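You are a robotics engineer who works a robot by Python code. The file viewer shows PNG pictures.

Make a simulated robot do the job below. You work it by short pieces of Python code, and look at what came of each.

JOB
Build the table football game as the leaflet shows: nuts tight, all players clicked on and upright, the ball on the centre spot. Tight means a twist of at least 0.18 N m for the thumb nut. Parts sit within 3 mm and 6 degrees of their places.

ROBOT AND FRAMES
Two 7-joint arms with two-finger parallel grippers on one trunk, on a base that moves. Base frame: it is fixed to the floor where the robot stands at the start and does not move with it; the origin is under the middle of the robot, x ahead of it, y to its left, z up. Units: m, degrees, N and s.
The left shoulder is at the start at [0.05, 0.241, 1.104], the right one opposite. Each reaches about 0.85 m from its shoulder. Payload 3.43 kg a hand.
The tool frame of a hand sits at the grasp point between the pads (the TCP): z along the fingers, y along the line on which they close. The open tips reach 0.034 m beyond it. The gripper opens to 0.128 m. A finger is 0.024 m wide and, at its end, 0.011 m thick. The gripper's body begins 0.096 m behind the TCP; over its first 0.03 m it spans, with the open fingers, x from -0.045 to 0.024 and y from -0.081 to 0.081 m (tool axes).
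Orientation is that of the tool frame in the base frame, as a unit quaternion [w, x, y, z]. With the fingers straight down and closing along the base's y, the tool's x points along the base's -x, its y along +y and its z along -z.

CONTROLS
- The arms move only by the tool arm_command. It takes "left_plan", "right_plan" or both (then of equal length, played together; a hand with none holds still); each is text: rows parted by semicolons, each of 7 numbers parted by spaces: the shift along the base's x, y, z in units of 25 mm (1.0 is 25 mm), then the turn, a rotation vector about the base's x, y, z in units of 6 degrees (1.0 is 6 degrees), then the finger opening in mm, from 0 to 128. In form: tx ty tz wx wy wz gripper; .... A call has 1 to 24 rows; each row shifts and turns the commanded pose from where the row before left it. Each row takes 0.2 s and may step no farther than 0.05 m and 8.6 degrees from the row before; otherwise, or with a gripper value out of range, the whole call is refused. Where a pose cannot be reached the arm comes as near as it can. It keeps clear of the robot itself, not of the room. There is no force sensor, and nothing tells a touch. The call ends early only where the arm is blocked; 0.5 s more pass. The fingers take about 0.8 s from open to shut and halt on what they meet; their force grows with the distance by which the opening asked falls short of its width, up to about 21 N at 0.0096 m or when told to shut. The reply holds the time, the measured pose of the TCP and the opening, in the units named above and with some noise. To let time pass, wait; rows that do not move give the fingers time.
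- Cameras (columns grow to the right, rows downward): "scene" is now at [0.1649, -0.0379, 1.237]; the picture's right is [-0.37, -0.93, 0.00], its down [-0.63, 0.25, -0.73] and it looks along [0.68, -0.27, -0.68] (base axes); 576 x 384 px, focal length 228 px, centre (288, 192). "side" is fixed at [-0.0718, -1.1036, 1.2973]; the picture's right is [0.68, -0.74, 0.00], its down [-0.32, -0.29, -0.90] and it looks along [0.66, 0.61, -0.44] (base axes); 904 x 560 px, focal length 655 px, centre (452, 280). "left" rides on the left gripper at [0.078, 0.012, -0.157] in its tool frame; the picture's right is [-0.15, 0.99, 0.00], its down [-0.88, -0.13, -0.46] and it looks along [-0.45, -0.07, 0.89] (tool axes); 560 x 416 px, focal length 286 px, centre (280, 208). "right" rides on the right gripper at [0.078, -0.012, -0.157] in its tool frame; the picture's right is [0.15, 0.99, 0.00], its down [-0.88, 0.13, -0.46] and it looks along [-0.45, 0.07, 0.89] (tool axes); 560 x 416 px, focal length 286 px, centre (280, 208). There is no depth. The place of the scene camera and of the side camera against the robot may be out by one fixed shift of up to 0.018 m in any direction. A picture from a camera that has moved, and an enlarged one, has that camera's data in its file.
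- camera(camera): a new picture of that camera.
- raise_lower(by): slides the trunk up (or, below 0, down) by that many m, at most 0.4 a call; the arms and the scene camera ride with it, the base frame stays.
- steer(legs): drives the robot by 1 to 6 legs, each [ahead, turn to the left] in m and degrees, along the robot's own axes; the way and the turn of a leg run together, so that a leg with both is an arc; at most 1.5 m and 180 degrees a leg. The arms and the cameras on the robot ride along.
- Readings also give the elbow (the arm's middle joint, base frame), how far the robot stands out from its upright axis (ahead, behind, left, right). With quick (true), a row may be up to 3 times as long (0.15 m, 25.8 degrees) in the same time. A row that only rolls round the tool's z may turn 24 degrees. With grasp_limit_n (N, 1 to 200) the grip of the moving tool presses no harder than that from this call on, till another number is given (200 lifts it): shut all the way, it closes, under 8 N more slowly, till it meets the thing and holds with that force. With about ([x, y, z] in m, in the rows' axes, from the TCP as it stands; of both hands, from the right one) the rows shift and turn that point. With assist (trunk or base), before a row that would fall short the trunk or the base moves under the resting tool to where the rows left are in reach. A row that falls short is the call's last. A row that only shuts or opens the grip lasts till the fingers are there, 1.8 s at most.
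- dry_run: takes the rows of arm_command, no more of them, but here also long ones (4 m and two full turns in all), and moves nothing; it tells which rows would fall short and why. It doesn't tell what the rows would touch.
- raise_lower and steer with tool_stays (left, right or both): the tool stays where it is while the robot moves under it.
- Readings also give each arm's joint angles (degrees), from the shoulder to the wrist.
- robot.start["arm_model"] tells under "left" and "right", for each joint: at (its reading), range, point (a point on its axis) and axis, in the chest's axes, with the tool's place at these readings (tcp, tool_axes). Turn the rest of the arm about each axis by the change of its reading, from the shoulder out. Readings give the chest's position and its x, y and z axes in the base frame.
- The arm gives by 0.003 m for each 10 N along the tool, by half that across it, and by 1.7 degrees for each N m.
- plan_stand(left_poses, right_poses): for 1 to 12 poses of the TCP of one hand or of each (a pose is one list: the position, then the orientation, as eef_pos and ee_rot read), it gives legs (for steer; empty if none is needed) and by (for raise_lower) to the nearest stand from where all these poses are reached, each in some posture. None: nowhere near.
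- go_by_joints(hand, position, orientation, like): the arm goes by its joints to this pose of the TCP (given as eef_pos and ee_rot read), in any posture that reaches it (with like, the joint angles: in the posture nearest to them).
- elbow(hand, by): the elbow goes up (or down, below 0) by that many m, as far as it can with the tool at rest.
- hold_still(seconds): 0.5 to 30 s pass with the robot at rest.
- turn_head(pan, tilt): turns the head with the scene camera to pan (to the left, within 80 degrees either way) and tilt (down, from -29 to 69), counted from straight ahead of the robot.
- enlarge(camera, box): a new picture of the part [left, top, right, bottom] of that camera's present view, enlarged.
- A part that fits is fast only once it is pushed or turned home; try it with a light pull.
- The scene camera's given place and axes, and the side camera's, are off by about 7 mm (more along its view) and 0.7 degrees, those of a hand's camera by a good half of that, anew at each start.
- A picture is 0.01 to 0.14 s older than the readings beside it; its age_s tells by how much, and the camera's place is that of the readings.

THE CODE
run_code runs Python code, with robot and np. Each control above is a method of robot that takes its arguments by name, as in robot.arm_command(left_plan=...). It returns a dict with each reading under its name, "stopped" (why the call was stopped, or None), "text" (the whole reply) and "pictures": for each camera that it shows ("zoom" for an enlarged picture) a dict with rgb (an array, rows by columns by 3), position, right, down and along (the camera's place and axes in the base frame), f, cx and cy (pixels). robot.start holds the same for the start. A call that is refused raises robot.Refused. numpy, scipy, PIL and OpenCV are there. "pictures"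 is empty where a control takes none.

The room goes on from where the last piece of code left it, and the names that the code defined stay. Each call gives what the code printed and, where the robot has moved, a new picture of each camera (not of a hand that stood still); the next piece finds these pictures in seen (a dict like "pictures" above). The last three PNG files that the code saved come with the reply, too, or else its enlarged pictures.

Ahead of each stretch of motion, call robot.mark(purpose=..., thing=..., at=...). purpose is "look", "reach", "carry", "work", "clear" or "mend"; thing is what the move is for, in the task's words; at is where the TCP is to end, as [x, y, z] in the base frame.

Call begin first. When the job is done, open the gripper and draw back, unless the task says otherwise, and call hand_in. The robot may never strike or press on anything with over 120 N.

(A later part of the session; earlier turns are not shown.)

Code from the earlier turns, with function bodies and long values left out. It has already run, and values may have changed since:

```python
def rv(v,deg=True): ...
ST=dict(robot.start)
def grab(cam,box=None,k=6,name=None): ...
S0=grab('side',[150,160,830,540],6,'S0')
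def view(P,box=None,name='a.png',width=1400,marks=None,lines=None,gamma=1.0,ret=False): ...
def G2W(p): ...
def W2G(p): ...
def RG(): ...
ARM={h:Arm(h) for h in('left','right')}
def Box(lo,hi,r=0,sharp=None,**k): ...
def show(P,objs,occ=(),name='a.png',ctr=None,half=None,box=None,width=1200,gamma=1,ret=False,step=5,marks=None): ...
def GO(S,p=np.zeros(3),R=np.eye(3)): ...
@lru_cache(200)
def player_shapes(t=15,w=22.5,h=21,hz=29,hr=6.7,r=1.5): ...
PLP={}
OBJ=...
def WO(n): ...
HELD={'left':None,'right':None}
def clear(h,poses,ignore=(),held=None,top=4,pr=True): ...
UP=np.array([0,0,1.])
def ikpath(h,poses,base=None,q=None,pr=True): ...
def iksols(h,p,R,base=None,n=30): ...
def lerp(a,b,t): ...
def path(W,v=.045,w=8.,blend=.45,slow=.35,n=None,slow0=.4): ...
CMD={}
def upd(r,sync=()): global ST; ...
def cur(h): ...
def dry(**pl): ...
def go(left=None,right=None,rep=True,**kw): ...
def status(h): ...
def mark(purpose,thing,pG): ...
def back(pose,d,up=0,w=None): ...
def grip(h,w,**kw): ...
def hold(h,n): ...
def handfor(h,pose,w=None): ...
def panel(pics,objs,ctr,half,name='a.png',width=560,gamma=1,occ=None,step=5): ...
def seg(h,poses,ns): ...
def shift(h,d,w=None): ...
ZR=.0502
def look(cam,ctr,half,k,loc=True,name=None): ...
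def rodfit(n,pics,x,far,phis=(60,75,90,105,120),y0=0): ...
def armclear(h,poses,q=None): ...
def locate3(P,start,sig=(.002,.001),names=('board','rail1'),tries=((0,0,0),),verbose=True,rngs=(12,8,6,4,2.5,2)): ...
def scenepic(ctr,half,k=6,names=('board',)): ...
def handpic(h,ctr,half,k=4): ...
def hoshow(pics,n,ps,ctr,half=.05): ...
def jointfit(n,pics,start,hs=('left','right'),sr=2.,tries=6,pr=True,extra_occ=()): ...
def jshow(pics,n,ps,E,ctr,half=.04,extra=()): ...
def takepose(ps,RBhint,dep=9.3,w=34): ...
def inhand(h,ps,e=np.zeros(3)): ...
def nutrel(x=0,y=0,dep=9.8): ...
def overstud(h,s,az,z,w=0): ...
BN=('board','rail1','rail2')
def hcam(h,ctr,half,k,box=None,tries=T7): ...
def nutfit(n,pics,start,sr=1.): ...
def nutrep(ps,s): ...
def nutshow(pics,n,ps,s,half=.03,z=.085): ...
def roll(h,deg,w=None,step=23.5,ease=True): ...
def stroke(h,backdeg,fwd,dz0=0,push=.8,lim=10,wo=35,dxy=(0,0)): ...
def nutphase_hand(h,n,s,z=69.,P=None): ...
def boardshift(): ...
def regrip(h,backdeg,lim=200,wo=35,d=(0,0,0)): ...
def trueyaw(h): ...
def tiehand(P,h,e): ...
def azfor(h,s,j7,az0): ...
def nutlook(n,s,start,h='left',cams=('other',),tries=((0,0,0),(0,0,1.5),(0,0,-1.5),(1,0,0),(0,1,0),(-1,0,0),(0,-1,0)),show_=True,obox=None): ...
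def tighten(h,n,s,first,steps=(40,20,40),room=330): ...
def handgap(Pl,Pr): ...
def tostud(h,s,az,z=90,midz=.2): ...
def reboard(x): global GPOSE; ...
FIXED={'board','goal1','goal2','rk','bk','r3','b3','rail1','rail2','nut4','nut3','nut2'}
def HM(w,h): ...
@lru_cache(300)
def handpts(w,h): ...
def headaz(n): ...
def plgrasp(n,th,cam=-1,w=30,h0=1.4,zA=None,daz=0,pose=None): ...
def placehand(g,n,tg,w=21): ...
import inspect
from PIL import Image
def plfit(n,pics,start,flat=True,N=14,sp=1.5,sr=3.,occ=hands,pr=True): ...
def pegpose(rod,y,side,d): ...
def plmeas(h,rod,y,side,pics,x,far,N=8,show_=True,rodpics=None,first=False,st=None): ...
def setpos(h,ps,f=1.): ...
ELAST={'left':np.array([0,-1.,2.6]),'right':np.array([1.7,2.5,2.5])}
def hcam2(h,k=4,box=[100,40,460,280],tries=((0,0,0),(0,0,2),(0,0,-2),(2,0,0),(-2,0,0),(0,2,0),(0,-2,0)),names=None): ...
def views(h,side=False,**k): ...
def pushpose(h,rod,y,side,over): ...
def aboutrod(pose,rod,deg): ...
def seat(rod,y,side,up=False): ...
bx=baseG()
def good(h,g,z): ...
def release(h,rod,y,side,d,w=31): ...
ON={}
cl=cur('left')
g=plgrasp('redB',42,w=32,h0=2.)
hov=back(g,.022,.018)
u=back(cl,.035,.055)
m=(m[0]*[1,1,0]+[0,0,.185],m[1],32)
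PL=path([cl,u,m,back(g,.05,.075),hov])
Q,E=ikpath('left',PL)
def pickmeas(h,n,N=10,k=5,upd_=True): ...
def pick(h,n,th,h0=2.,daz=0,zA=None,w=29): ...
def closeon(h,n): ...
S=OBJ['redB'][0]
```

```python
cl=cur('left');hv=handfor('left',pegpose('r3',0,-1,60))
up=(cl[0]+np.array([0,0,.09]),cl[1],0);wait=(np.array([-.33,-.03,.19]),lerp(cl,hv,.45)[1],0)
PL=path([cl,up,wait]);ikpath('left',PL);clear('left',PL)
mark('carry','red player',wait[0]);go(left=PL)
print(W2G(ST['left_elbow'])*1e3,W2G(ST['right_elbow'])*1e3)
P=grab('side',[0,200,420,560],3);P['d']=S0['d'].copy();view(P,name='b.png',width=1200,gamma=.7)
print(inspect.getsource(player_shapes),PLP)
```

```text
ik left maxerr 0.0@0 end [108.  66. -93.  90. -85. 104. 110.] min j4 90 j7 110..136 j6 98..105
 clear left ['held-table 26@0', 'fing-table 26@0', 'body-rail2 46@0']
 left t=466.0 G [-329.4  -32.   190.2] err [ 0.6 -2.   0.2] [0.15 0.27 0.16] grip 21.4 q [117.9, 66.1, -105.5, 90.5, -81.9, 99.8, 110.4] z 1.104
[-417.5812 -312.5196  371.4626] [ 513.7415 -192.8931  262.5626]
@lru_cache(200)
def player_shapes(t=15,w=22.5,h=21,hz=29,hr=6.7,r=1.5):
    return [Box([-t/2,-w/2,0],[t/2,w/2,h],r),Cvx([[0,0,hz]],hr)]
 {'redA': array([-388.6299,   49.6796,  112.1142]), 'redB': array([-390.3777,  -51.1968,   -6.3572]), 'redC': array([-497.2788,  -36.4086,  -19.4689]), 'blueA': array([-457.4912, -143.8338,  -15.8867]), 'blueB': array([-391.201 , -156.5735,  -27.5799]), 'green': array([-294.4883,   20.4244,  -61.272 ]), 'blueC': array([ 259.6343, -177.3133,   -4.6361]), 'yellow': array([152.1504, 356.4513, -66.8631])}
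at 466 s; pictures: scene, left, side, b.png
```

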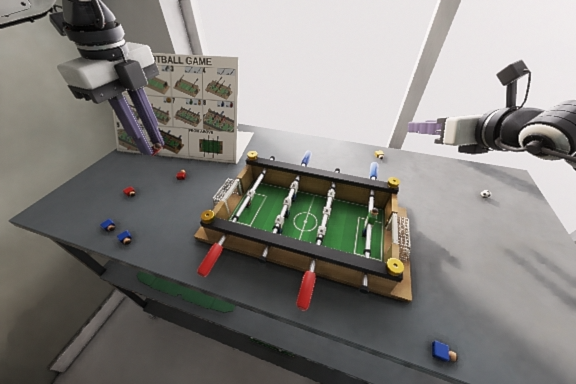

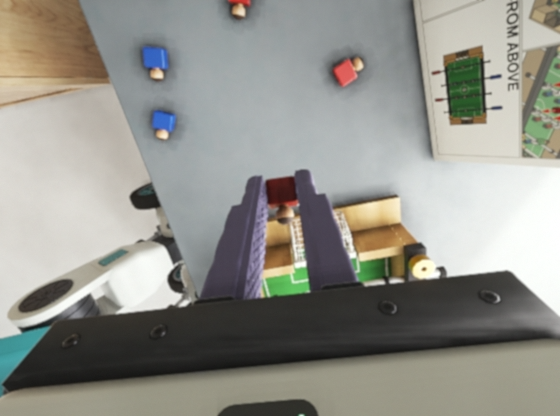

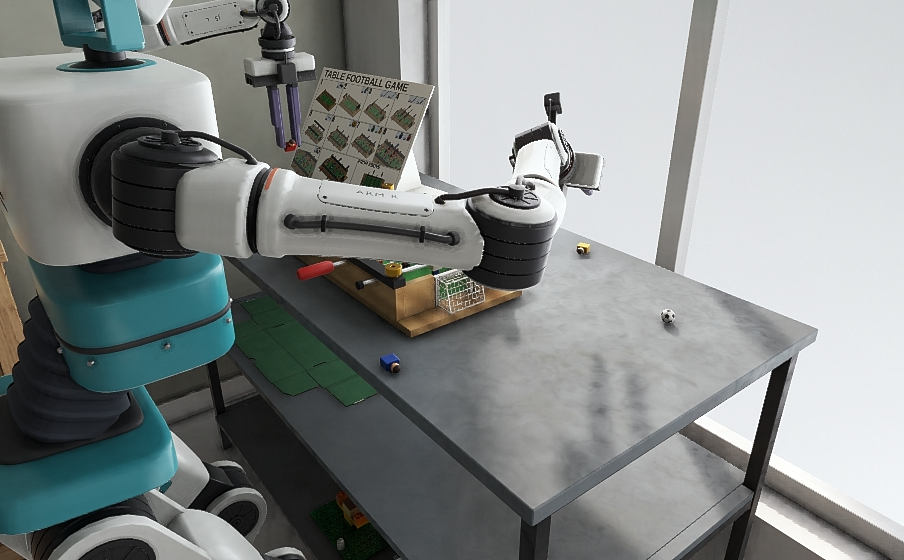

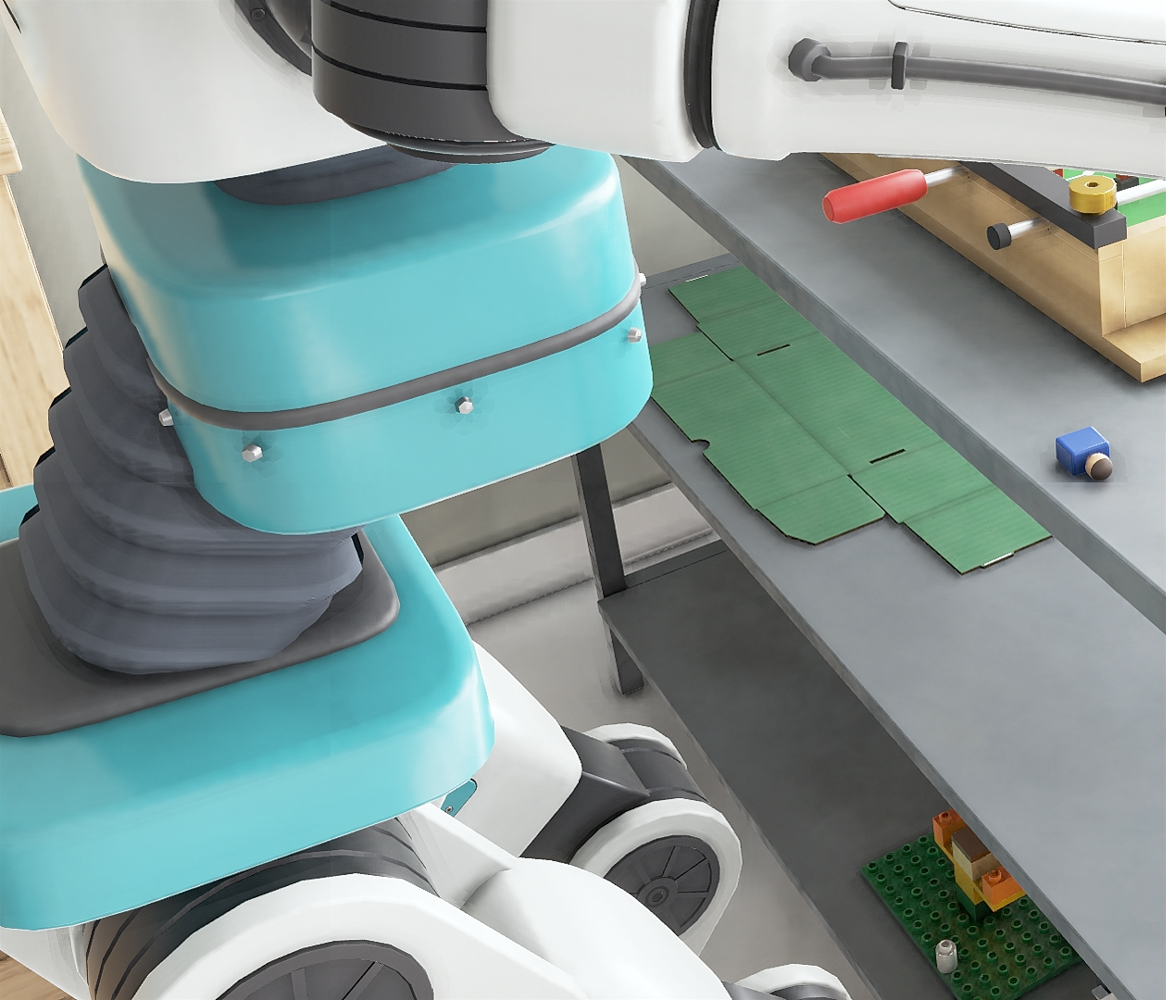

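```python
dl=clear('left',[shift('left',[0,0,-72])]);dr=clear('right',[shift('right',[0,0,-72])])
assert dl>.02 and dr>.02
mark('reach','yellow keeper',shift('right',[0,0,-72])[0])
r=robot.raise_lower(by=-.072);upd(r,('left','right'));print(r['text'][:300]);status('left');status('right')
gy=plgrasp('yellow',63,daz=5,w=34,h0=2);hov=back(gy,.035,.022)
PR=path([cur('right'),hov]);ikpath('right',PR+[gy]);clear('right',PR+[gy]);armclear('right',PR+[gy]);dry(right=PR+[gy])
P=grab('side',[0,200,420,560],3);view(P,name='b.png',width=1000,gamma=.7)
```

```text
clear left []
 clear right ['body-nut2 27@0', 'fing-rail1 34@0', 'body-rail1 43@0', 'body-board 46@0']
t: 467.4
left_eef_pos: [0.6938, 0.0373, 0.9154]
left_ee_rot: [-0.006, 0.783, 0.622, 0.026]
left_grip_width: 0.0214
left_joint angles: [118.4, 65.9, -105.7, 90.2, -81.8, 99.9, 110.2]
left_elbow: [0.4326, 0.1791, 1.0966]
right_eef_pos: [0.85, -0.5536, 0.8899]
right_ee_rot: [-0.081, 0.842, 0.134, 0.516
 left t=467.4 G [-329.3  -31.4  118.9] err [0. 0. 0.] [0. 0. 0.] grip 21.4 q [118.4, 65.9, -105.7, 90.2, -81.8, 99.9, 110.2] z 1.031
 right t=467.4 G [225.2 225.6  93.4] err [0. 0. 0.] [0. 0. 0.] grip 33.5 q [79.3, 38.2, -79.8, 82.2, -124.2, 32.6, 28.6] z 1.031
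 ik right maxerr 0.0@1 end [ 75.   7. -75.  28. -90.  21. -20.] min j4 28 j7 -20..26 j6 21..31
 clear right ['fing-table 2@4', 'fing-yellow 5@4', 'body-bk 16@4', 'body-nut2 23@1']
 arm clear (np.float64(0.02760046291042366), 'board', 4)
 dry: every row is in reach
at 467 s; pictures: scene, right, left, side, b.png
```

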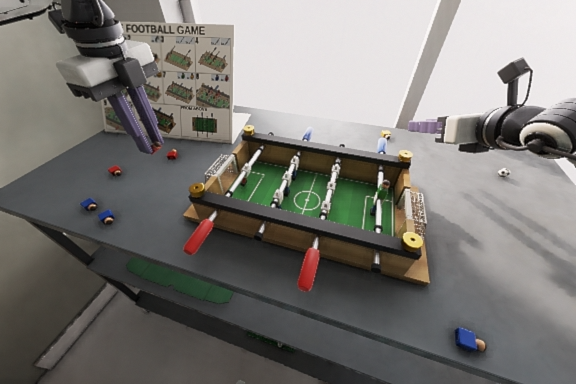

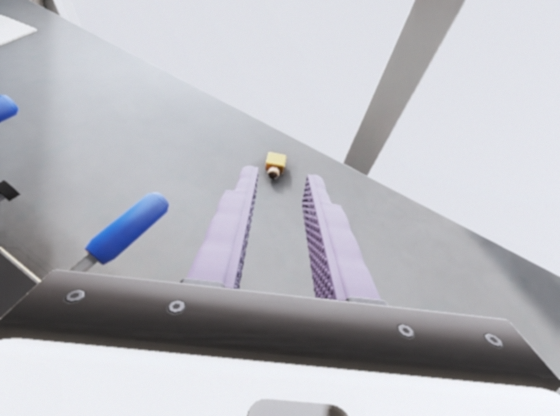

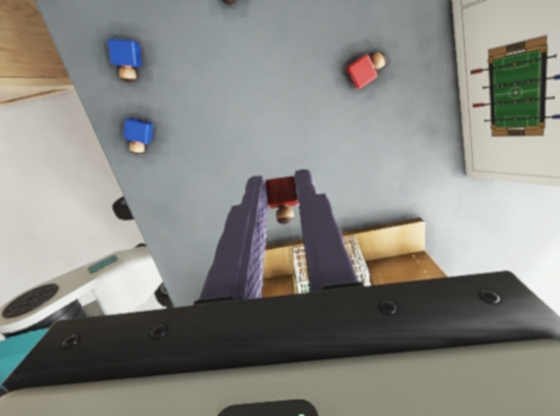

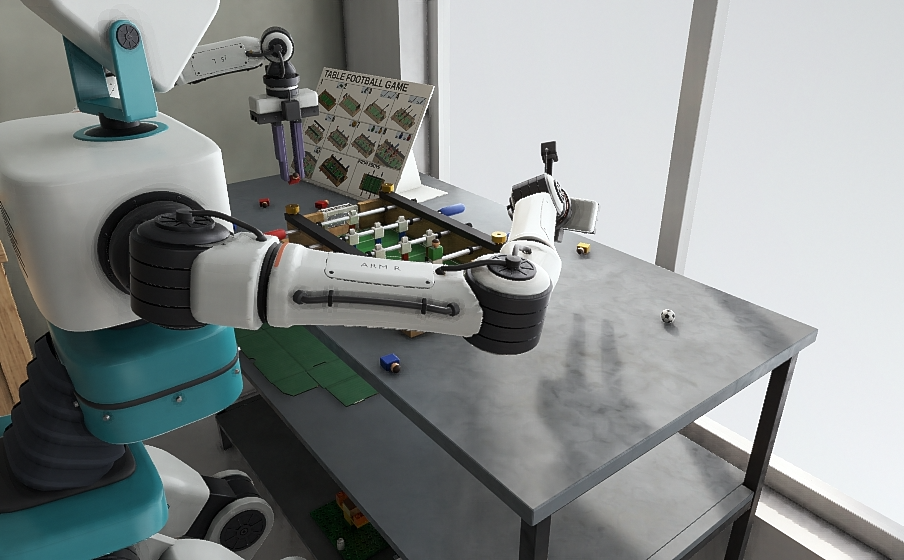

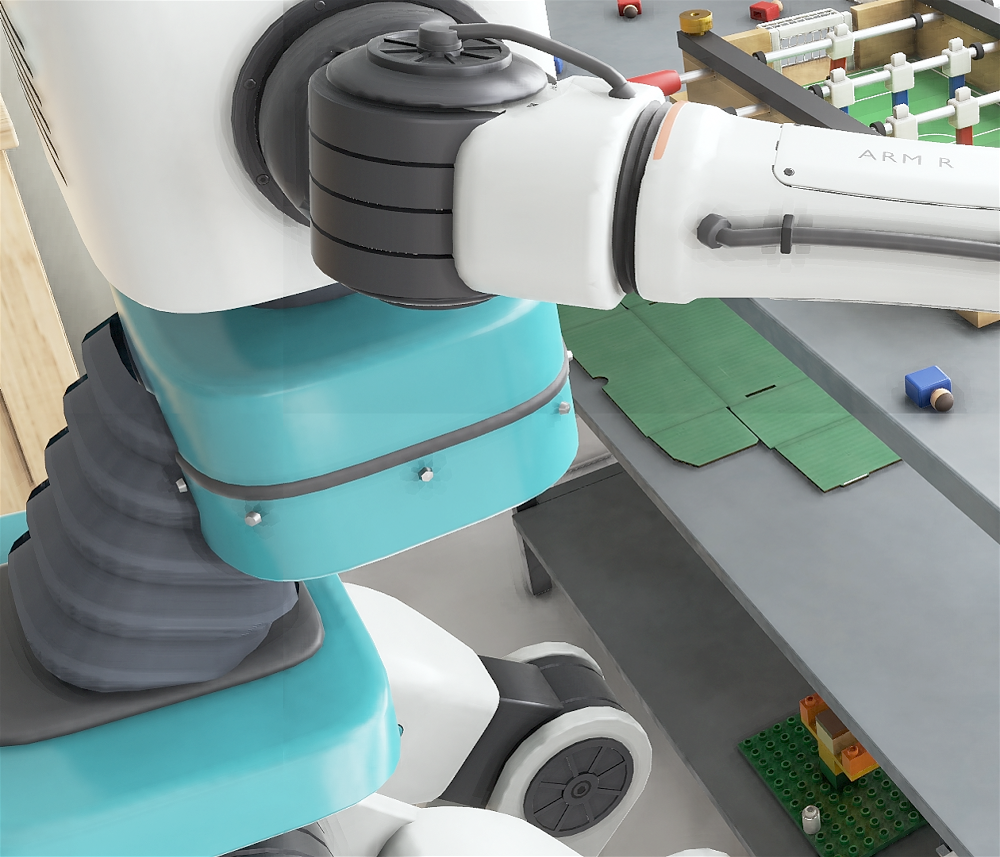

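```python
mark('reach','yellow keeper',hov[0])
go(right=PR)
ps=pickmeas('right','yellow')
gy=plgrasp('yellow',63,daz=5,w=31,h0=2);clear('right',[gy]);armclear('right',[gy])
```

```text
right t=468.7 G [183.9 300.7  48.1] err [ 0.1  0.8 -1.9] [ 0.31  0.18 -0.12] grip 33.5 q [78.1, 19.4, -81.4, 51.6, -110.3, 23.5, 9.7] z 1.031
   90 [-0.5 -0.2  0.1 -0.  -0.   0.6]
   90 [-0.5 -0.2  0.  -0.  -0.   0.5]
   90 [-0.5 -0.2  0.  -0.  -0.   0.5]
   90 [-0.5 -0.2  0.  -0.  -0.   0.6]
  yellow [154.  356.3  -9.1] was [154.5 356.6  -9.2] az -66.5 was -67.1
 clear right ['fing-table 2@0', 'fing-yellow 4@0', 'body-bk 17@0', 'body-rail1 32@0']
 arm clear (np.float64(0.029232525683117225), 'board', 0)
at 469 s; pictures: scene, right, side, a.png
```

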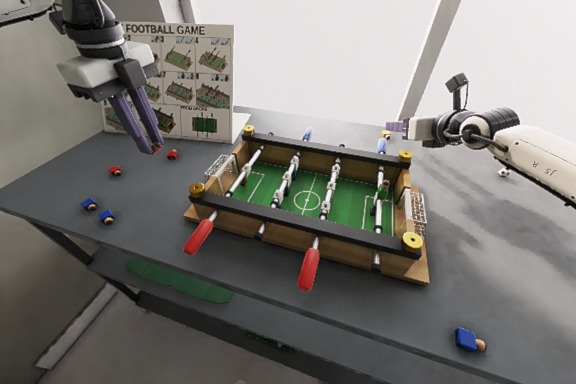

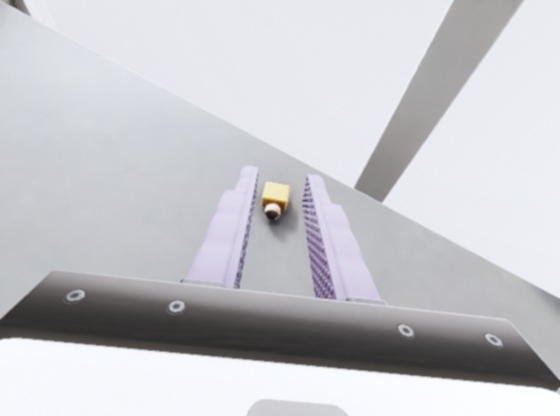

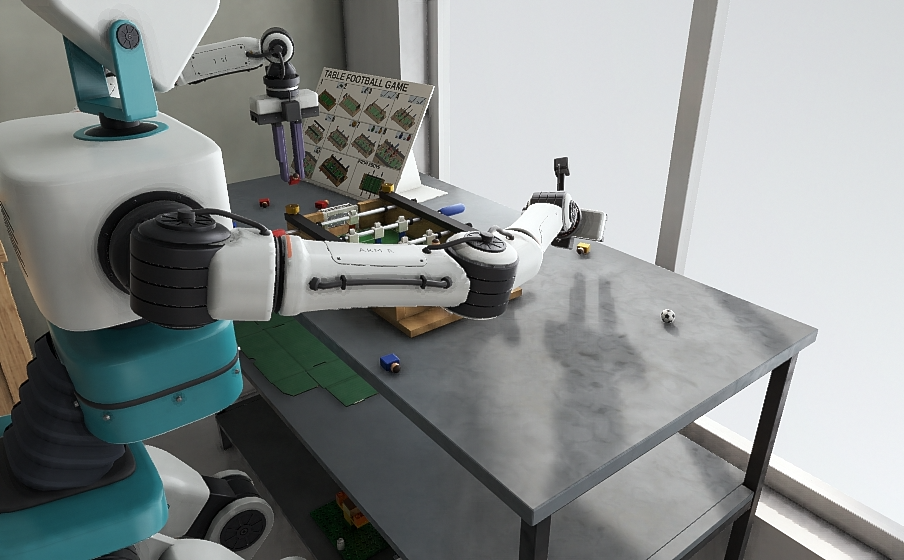

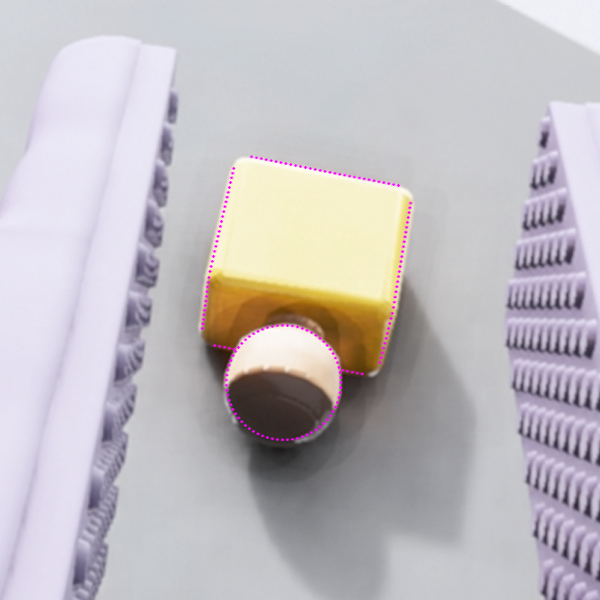

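```python
mark('reach','yellow keeper',gy[0])
pick('right','yellow',63,daz=5,w=31,h0=2.2);status('right')
ps=pickmeas('right','yellow',N=6)
gy=plgrasp('yellow',63,daz=5,w=27,h0=2.2);print('left to go',((gy[0]-cur('right')[0])*1e3).round(1))
```

```text
right t=470.3 G [168.9 327.3  10.1] err [-0.  -0.  -2.2] [ 0.28  0.17 -0.02] grip 31.5 q [74.7, 5.7, -71.9, 26.2, -88.5, 22.2, -25.6] z 1.031
   111 [ 0.1 -0.2  0.3 -0.  -0.  -0.6]
   111 [ 0.1 -0.3  0.4 -0.  -0.  -0.6]
   110 [ 0.1 -0.3  0.4 -0.  -0.  -0.5]
   110 [ 0.1 -0.2  0.4 -0.  -0.  -0.6]
  yellow [154.2 356.1  -8.7] was [154.  356.3  -9. ] az -67.1 was -66.5
left to go [-0.1 -0.3  0. ]
at 470 s; pictures: scene, right, side, a.png
```

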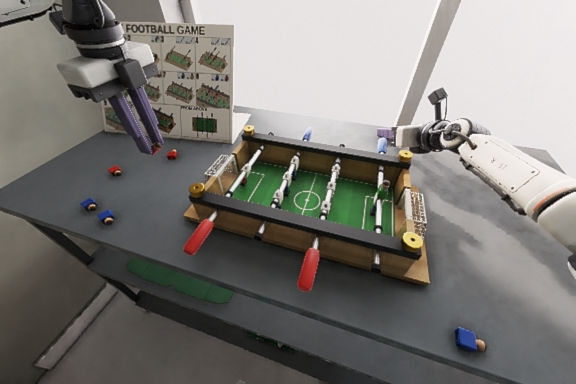

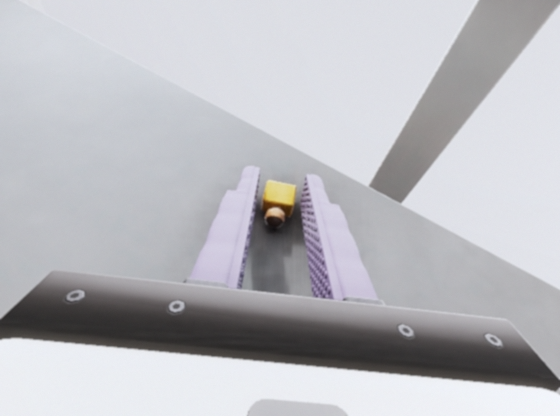

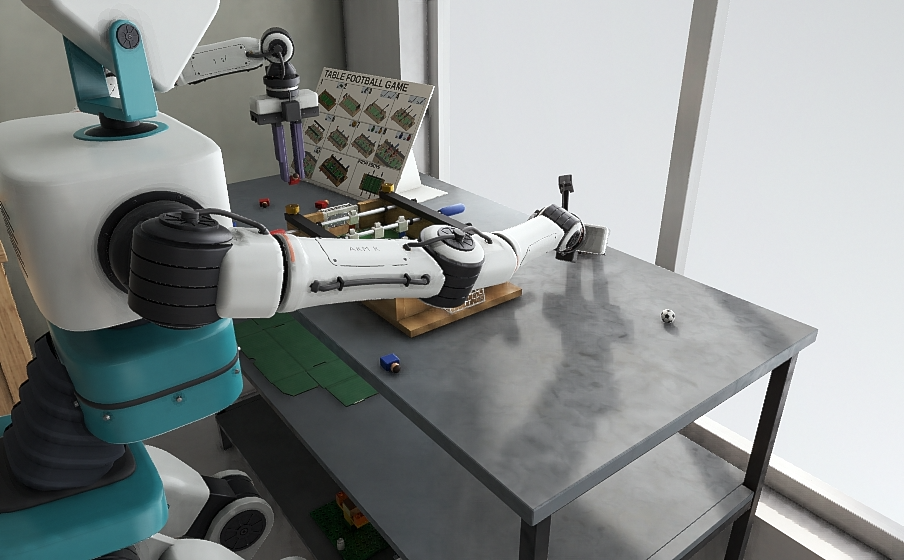

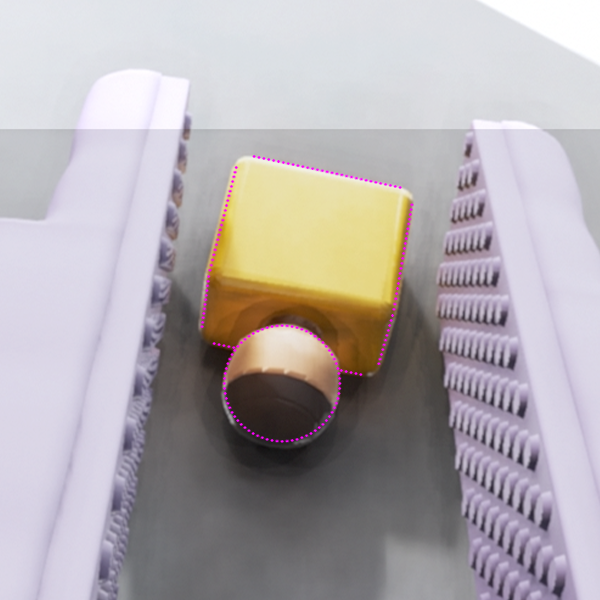

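```python
mark('reach','yellow keeper',cur('right')[0])
p,R=OBJ['yellow'][1:];c=p+R[:,2]*.01;R2=rv([0,0,5])@R;OBJ['yellow'][1:]=[c-R2[:,2]*.01,R2]
closeon('right','yellow')
def best(h,g,z,n=40):
    S=[s for s in iksols(h,g[0],g[1],(bx[0],bx[1],bx[2],z),n=n) if 0<s[1]<100 and s[2]<0 and s[5]>0]
    L=np.degrees(ARM[h].lim);S.sort(key=lambda s:-np.minimum(s-L[:,0],L[:,1]-s).min());return (S[0],np.minimum(S[0]-L[:,0],L[:,1]-S[0]).min().round()) if S else None
T={'yel@rk':('right',handfor('right',pegpose('rk',0,1,0))),'blueC':('right',plgrasp('blueC',45)),'redC':('left',plgrasp('redC',42)),'blueA':('left',plgrasp('blueA',42)),'blueB':('left',plgrasp('blueB',42)),'r3far':('left',handfor('left',pegpose('r3',54,-1,0))),'b3near':('left',handfor('left',pegpose('b3',-54,-1,0)))}
for k,(h,g) in T.items():
    print(k,[best(h,g,z,20) for z in(1.12,1.17,1.22)])
```

```text
right t=472.5 G [169.  327.3  10.1] err [ 0.1 -0.  -2.2] [ 0.28  0.17 -0.02] grip 21.7 q [74.7, 5.7, -71.9, 26.2, -88.5, 22.2, -25.6] z 1.031
   120 [-0.2  0.9  0.1 -0.  -0.   0.3]
   119 [-0.2  0.9  0.1 -0.  -0.   0.4]
   119 [-0.2  0.9  0.1 -0.  -0.   0.4]
   93 [-0.5  0.7  0.1 -0.   0.   1.4]
  yellow [153.1 356.6  -8.9] was [153.4 355.7  -9. ] az -61.8 was -62.1
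 in hand [-3.8  0.1 39.3]
yel@rk [(array([  88.,    1., -102.,   68.,  -62.,   39.,  143.]), np.float64(24.0)), None, None]
blueC [(array([ 59.,  84., -87., 127., -67.,  40., -65.]), np.float64(17.0)), (array([-13.,  44.,  -1., 121., -97.,  78., -64.]), np.float64(23.0)), (array([-12.,  51., -13., 114., -94.,  64., -70.]), np.float64(30.0))]
redC [(array([  15.,   60.,  -17.,  103., -161.,   95.,   86.]), np.float64(3.0)), (array([  16.,   61.,  -28.,   98., -161.,   87.,   94.]), np.float64(3.0)), (array([  22.,   62.,  -43.,   92., -160.,   80.,  102.]), np.float64(4.0))]
blueA [(array([  -7.,   81.,  -15.,  126., -149.,   95.,  116.]), np.float64(15.0)), (array([ -10.,   70.,  -15.,  121., -161.,   94.,  111.]), np.float64(3.0)), (array([  38.,   77.,  -79.,  114., -156.,   83.,  130.]), np.float64(8.0))]
blueB [(array([ -15.,   77.,  -13.,  139., -158.,   98.,  113.]), np.float64(5.0)), (array([  28.,   81.,  -69.,  133., -161.,   91.,  126.]), np.float64(3.0)), (array([  78.,   73., -131.,  125., -161.,   83.,  143.]), np.float64(3.0))]
r3far [(array([ 110.,   28., -139.,   77.,   -2.,   45.,   85.]), np.float64(8.0)), (array([  95.,   33., -123.,   74.,  -22.,   45.,   93.]), np.float64(24.0)), (array([  88.,   31., -121.,   69.,  -22.,   44.,   88.]), np.float64(26.0))]
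b3near [(array([ 114.,   58., -135.,  104.,  -31.,   44.,   97.]), np.float64(12.0)), (array([ 109.,   54., -139.,  101.,  -24.,   38.,   87.]), np.float64(8.0)), (array([  96.,   54., -132.,   97.,  -28.,   37.,   85.]), np.float64(15.0))]
at 473 s; pictures: scene, right, side, a.png
```

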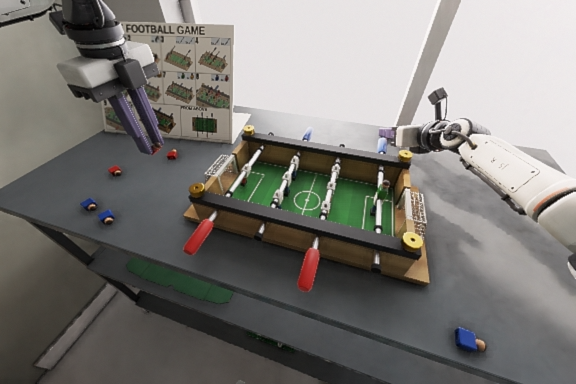

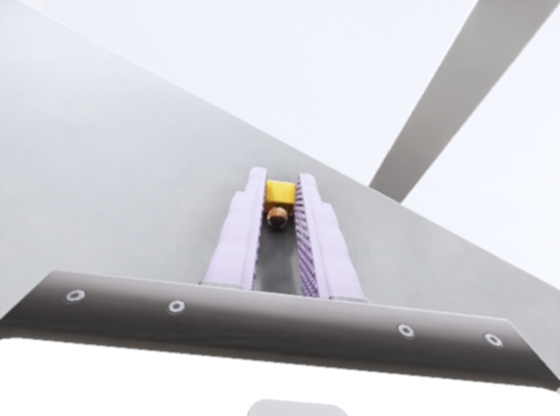

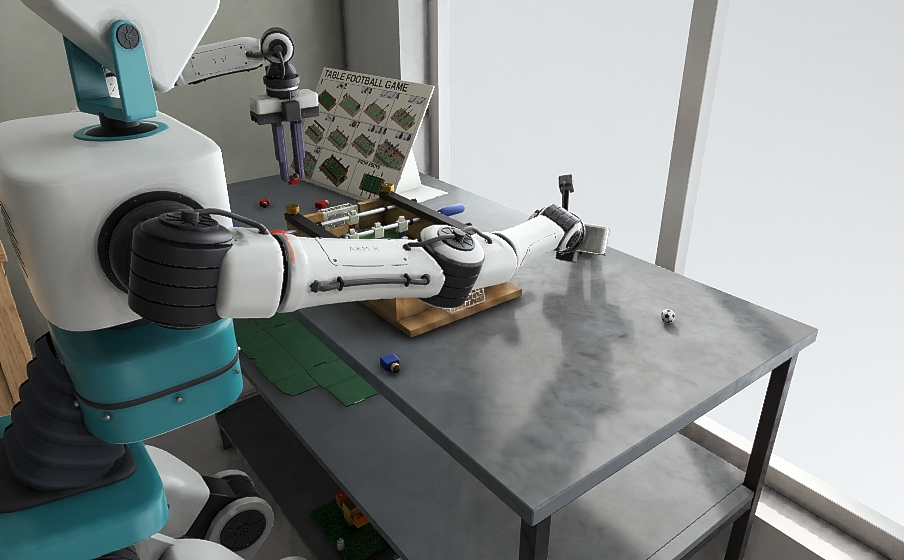

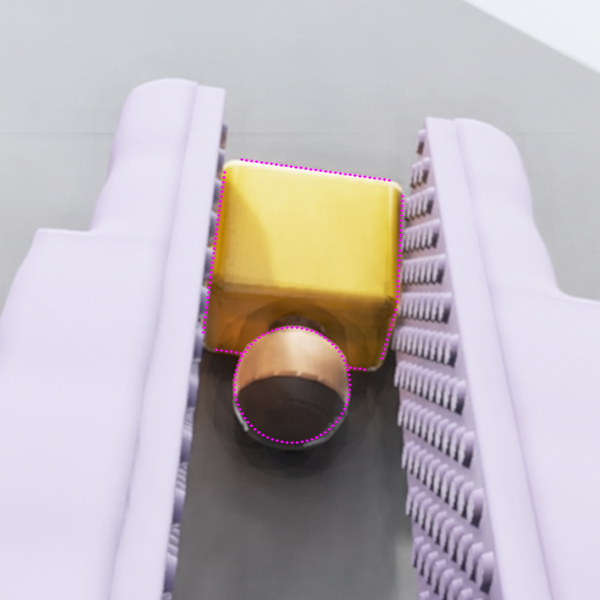

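```python
def carrypath(h,rod,y,side,lift,zmid=.17,d=13,extra=()):
    c=cur(h);hv=handfor(h,pegpose(rod,y,side,d));hv2=handfor(h,pegpose(rod,y,side,62))
    W=[c]
    if lift: W.append((c[0]+UP*lift,c[1],0))
    m=lerp(W[-1],hv2,.55);m=(m[0]*[1,1,0]+[0,0,max(zmid,m[0][2])],m[1],0)
    return path(W+list(extra)+[m,hv2,hv])
c0=CMD['right'];CMD['right']=shift('right',[0,0,140]);PR=carrypath('right','rk',0,1,0,zmid=.18,d=12);CMD['right']=c0
Q,E=ikpath('right',PR,base=(bx[0],bx[1],bx[2],1.171));print(np.degrees(Q[::3]).round(0))
assert E.max()<.001
mark('carry','yellow keeper',shift('right',[0,0,140])[0])
r=robot.raise_lower(by=.14);upd(r,('left','right'));status('left');status('right')
PR=carrypath('right','rk',0,1,0,zmid=.18,d=12);ikpath('right',PR);clear('right',PR);armclear('right',PR);handgap([cur('left')],PR);dry(right=PR)
Image.new('RGB',(8,8)).save('t.png')
```

```text
ik right maxerr 967.2@1 end [  96.  -20. -144.    5.   -3.   82. -169.] min j4 5 j7 -169..-19 j6 -2..102
[[  -2.  -20. -111.   30. -161.   -2.  -19.]
 [   1.  -20.   31.    5. -161.   49. -169.]
 [   7.  -20.   27.    5. -161.   56. -169.]
 [  15.  -20.   26.    5. -161.   65. -169.]
 [  27.  -20.   26.    5. -161.   76. -169.]
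 [  42.  -20.   28.    5. -161.   89. -169.]
 [  68.  -20. -144.    5.   18.   95. -169.]
 [  90.  -20. -144.    5.   19.  102. -169.]
 [  98.  -20. -144.    5.   14.   99. -169.]
 [ 102.  -20. -144.    5.    6.   92. -169.]
 [  96.  -20. -144.    5.   -3.   82. -169.]]
Traceback (most recent call last):
  File "code219", line 9, in <module>
    assert E.max()<.001
           ^^^^^^^^^^^^
AssertionError
at 473 s; pictures: none, as the robot has not moved
```

```python
status('right')
def carrypath(h,rod,y,side,lift,zmid=.17,d=13,extra=(),c=None):
    c=c or cur(h);hv=handfor(h,pegpose(rod,y,side,d));hv2=handfor(h,pegpose(rod,y,side,62))
    W=[c]
    if lift: W.append((c[0]+UP*lift,c[1],0))
    m=lerp(W[-1],hv2,.55);m=(m[0]*[1,1,0]+[0,0,max(zmid,m[0][2])],m[1],0)
    return path(W+list(extra)+[m,hv2,hv])
PR=carrypath('right','rk',0,1,0,zmid=.18,d=12,c=shift('right',[0,0,140]))
Q,E=ikpath('right',PR,base=(bx[0],bx[1],bx[2],1.171));print(np.degrees(Q[::3]).round(0))
assert E.max()<.001
mark('carry','yellow keeper',shift('right',[0,0,140])[0])
r=robot.raise_lower(by=.14);upd(r,('left','right'));status('left');status('right')
PR=carrypath('right','rk',0,1,0,zmid=.18,d=12);ikpath('right',PR);clear('right',PR);armclear('right',PR);handgap([cur('left')],PR);dry(right=PR)
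Image.new('RGB',(8,8)).save('t.png')
```

```text
right t=472.5 G [169.  327.3  10.1] err [ 0.1 -0.  -2.2] [ 0.28  0.17 -0.02] grip 21.7 q [74.7, 5.7, -71.9, 26.2, -88.5, 22.2, -25.6] z 1.031
 ik right maxerr 0.0@20 end [ 72.   2. -84.  66. -85.  48. 145.] min j4 35 j7 -2..147 j6 23..64
[[  77.    9.  -81.   35.  -98.   23.   -2.]
 [  83.   11.  -88.   52. -113.   38.   46.]
 [  85.    9.  -86.   57. -109.   52.   69.]
 [  87.    6.  -83.   58. -101.   61.   88.]
 [  85.    4.  -82.   60.  -93.   64.  108.]
 [  81.    4.  -81.   65.  -87.   61.  128.]
 [  76.    5.  -82.   71.  -84.   52.  147.]]
 left t=475.0 G [-329.   -29.6  258.3] err [0. 0. 0.] [0. 0. 0.] grip 21.4 q [118.8, 65.8, -106.4, 90.2, -81.6, 99.6, 110.3] z 1.171
 right t=475.0 G [170.  327.6 150. ] err [0. 0. 0.] [0. 0. 0.] grip 21.7 q [75.2, 6.1, -74.3, 26.7, -86.8, 21.6, -24.9] z 1.171
 ik right maxerr 0.0@20 end [ 72.   2. -85.  66. -84.  48. 145.] min j4 35 j7 -2..147 j6 21..63
 clear right ['held-rk 6@20', 'fing-rk 7@20', 'fing-b3 34@20', 'held-board 43@20']
 arm clear (np.float64(0.14276508712623104), 'rail1', 20)
 hand gap [493 473 451 427 406 387 371 357 345 334 324 314 302 292 282 266 251 237 226 231 237]
 dry: every row is in reach
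at 475 s; pictures: scene, right, left, side, t.png
```

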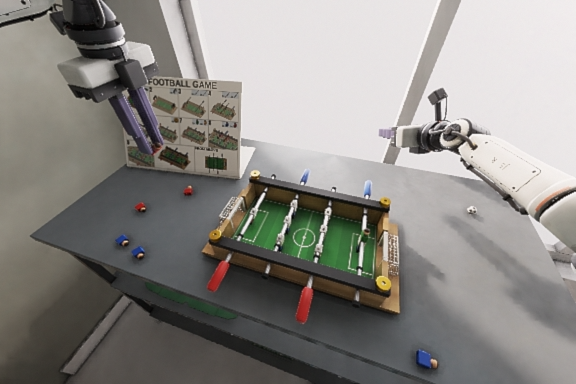

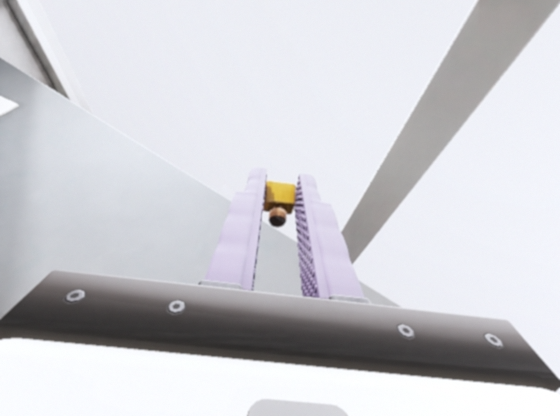

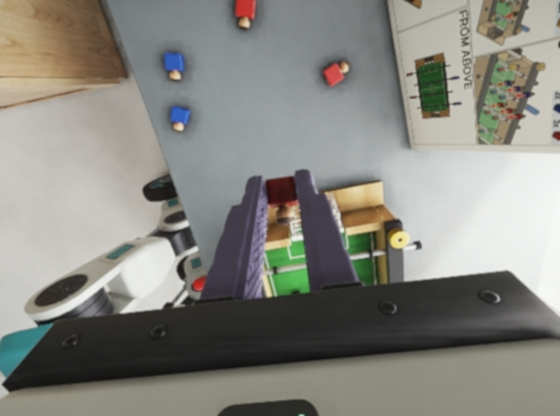

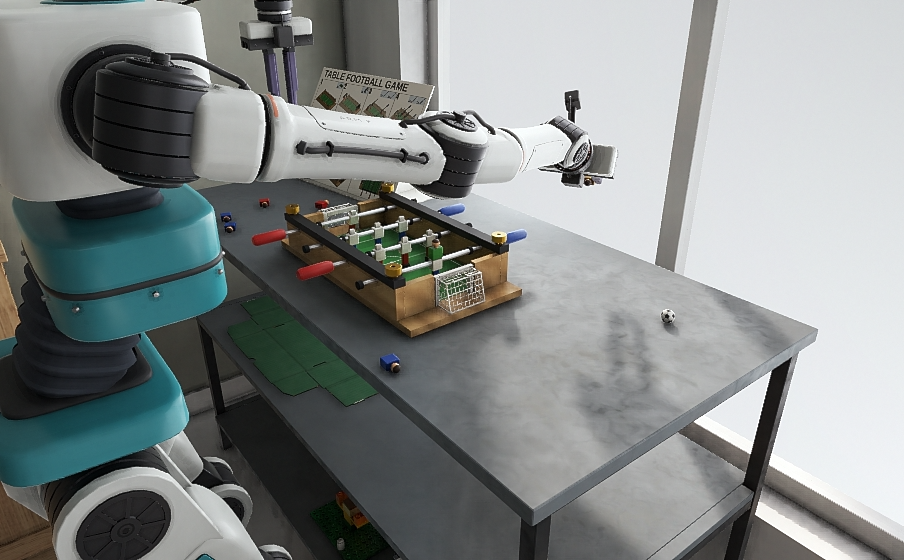

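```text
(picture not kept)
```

```python
RODS={'rk':(-135,0),'b3':(-45,1),'r3':(45,0),'bk':(135,1)}
def phiof(rod): return 90+np.degrees(np.arctan2(OBJ[rod][2][0,2],OBJ[rod][2][2,2]))*(1 if RODS[rod][1] else -1)
def sidepic():
    Pd=look('side',[0,0,.05],(.26,.15),6);locate3(Pd,Pd['d'].copy(),sig=(.001,.0005),names=BN,tries=((0,0,0),));return Pd
def resync():
    for n,(rod,y,side) in ON.items(): OBJ[n][1:]=seat(rod,y,side)
def allrods(pics,rods=RODS):
    for rod in rods:
        ph=phiof(rod);rodfit(rod,pics,*RODS[rod],phis=(ph-5,ph,ph+5),y0=OBJ[rod][1][1]*1e3)
    resync()
Ps=scenepic([0,0,.06],(.28,.19),names=BN);Pd=sidepic();allrods([Ps,Pd])
show(Pd,[WO('green'),WO('bk')],[WO('board')],name='b.png',ctr=G2W([.135,0,.06]),half=.05,width=600)
PR=carrypath('right','rk',0,1,0,zmid=.18,d=12)
mark('carry','yellow keeper to the red keeper rod',PR[-1][0]);go(right=PR)
ELAST['right']=np.array([0,0,0.])
pics=views('right',side=True)
ps=plmeas('right','rk',0,1,pics,-135,0,first=True)
```

```text
locate scene [-5.97 -0.09  0.87] [0.023 0.038 0.043] [2408, 2408, 2407]
 locate side [-0.42 -0.69  0.38] [-0.002  0.007 -0.011] [2411]
 rod rk dx,y,dz,phi [-0.53 -0.12 -0.25 72.23] [(706, 72), (705, 72), (699, 75)]
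 rod b3 dx,y,dz,phi [-0.1   0.29 -0.22 92.26] [(779, 92), (779, 92), (776, 90)]
 rod r3 dx,y,dz,phi [-0.23  0.15 -0.09 89.38] [(827, 89), (826, 89), (825, 89)]
 rod bk dx,y,dz,phi [ 0.4   1.18 -0.16 90.6 ] [(604, 91), (604, 91), (602, 91)]
 right t=479.7 G [-99.1  -1.9  95.2] err [ 0.4 -1.7  2.4] [-0.13  0.15  0.26] grip 21.7 q [66.6, 1.1, -75.4, 66.9, -92.7, 54.1, 144.3] z 1.171
 locate scene [-5.97 -0.26  0.62] [0.034 0.042 0.048] [2025, 2023, 2022]
 locate right [-0.51 -2.18  0.62] [0.004 0.012 0.007] [748, 747, 747, 595, 747, 748, 747]
 locate side [-0.44 -0.64  0.45] [-0.007  0.007 -0.013] [2068]
 rod rk dx,y,dz,phi [-0.43 -0.22 -0.05 72.06] [(835, 72), (834, 72), (832, 72)]
 true-cmd [ 2.  -2.4  2.2] [-0.09  0.2   0.21]
   109 [ 0.1  0.   0.4  0.1 -0.9  0.3]
   109 [ 0.2  0.   0.3  0.1 -0.5  0.4]
   109 [ 0.2  0.   0.4  0.  -0.2  0.6]
   109 [ 0.2  0.   0.4  0.1 -0.6  0.1]
 vs seat: across 1.25, along rod -2.37, above 14.94; turn [ 0.  -0.9  0.5]
at 480 s; pictures: scene, right, side, b.png, a.png
```

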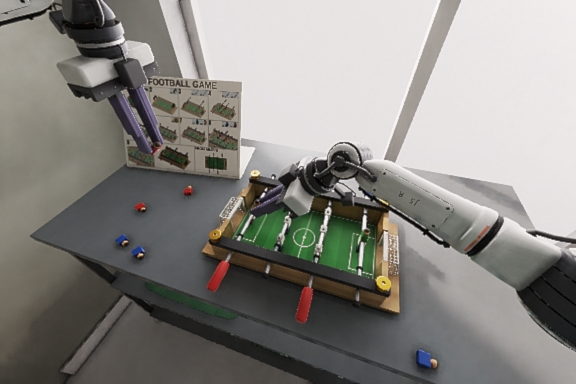

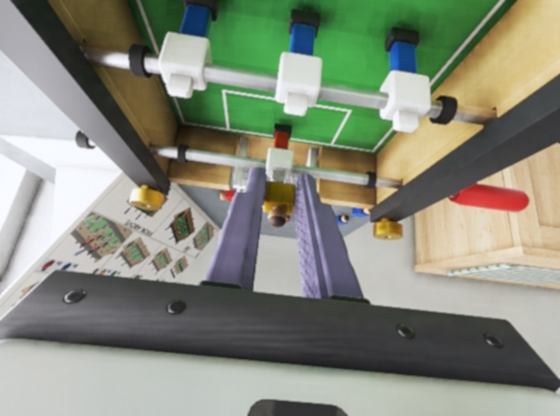

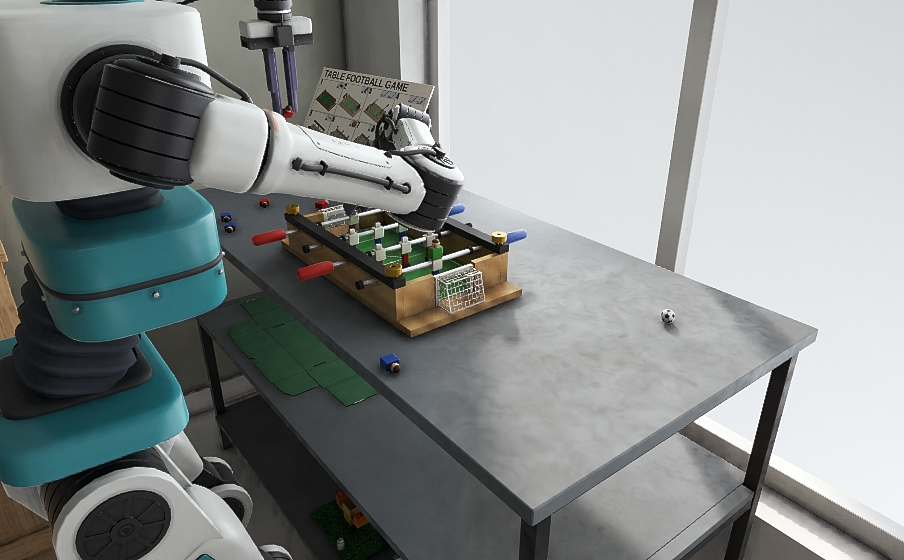

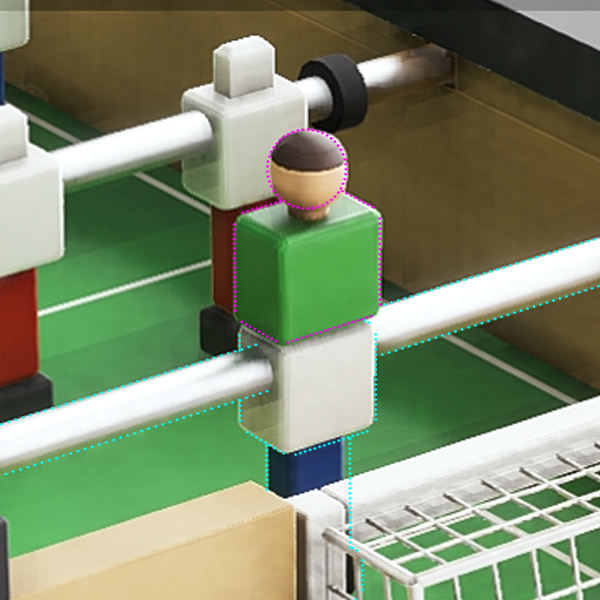

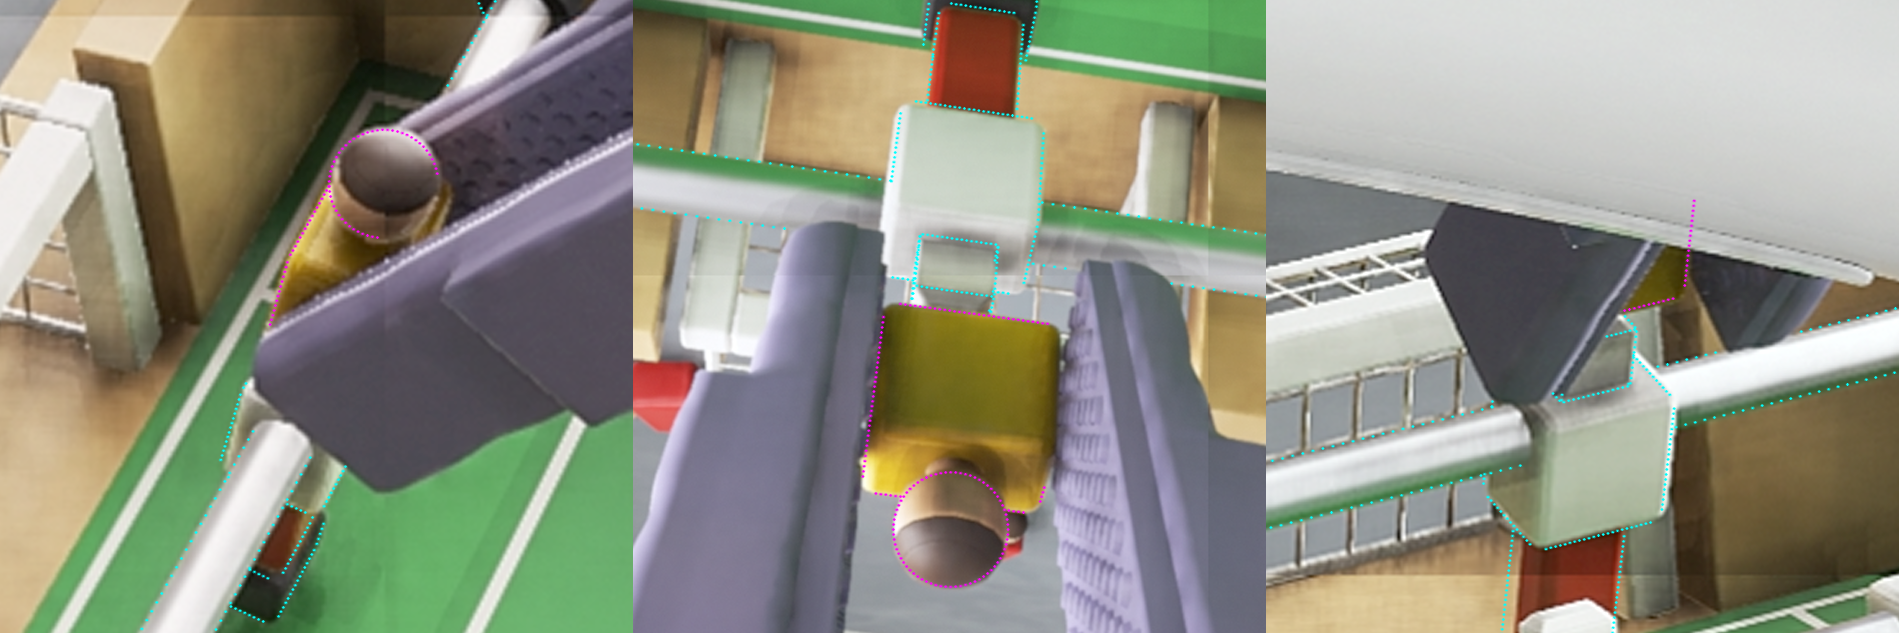

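```python
def step(h,rod,y,side,ps,f,d0,d1,purpose='carry',ns=(1,2),side_=False,show_=True):
    n=HELD[h][0];setpos(h,ps,f);a=handfor(h,pegpose(rod,y,side,d0));tg=handfor(h,pegpose(rod,y,side,d1))
    mark(purpose,NAME(n)+' onto its peg',tg[0]);go(**{h:seg(h,[a,tg],ns)})
    pics=views(h,side=side_);return plmeas(h,rod,y,side,pics,*RODS[rod],show_=show_)
NAME=lambda n:{'green':'green keeper','yellow':'yellow keeper'}.get(n,n[:-1]+' player')
ps=step('right','rk',0,1,ps,.9,11.5,8.6,side_=True)
```

```text
right t=480.8 G [-101.5    2.3   88.9] err [0.8 0.4 1.5] [-0.22 -0.04  0.47] grip 21.7 q [66.3, 0.0, -75.3, 64.7, -92.3, 53.8, 142.8] z 1.171
 locate scene [-5.91 -0.27  0.54] [0.03  0.045 0.053] [2035, 2035, 2033]
 locate right [-0.33 -1.06 -0.44] [-0.002  0.054 -0.025] [755, 753, 753, 757, 753, 755, 755]
 locate side [-0.41 -0.68  0.45] [-0.006  0.008 -0.01 ] [2096]
 rod rk dx,y,dz,phi [-0.42 -0.41 -0.04 76.26] [(828, 76), (826, 76), (811, 68)]
 true-cmd [ 1.6 -0.6  2.6] [-0.01  0.1   0.16]
   109 [-0.5  1.6  0.6 -0.2 -1.3  0.1]
   108 [-0.4  1.6  0.7 -0.1 -0.8  0.4]
   107 [-0.5  1.6  0.6  0.1 -0.6  0.3]
   107 [-0.4  1.6  0.7 -0.1 -0.4  0.4]
 vs seat: across 0.75, along rod 1.73, above 9.04; turn [-0.2  2.9  0.1]
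at 481 s; pictures: scene, right, side, a.png
```

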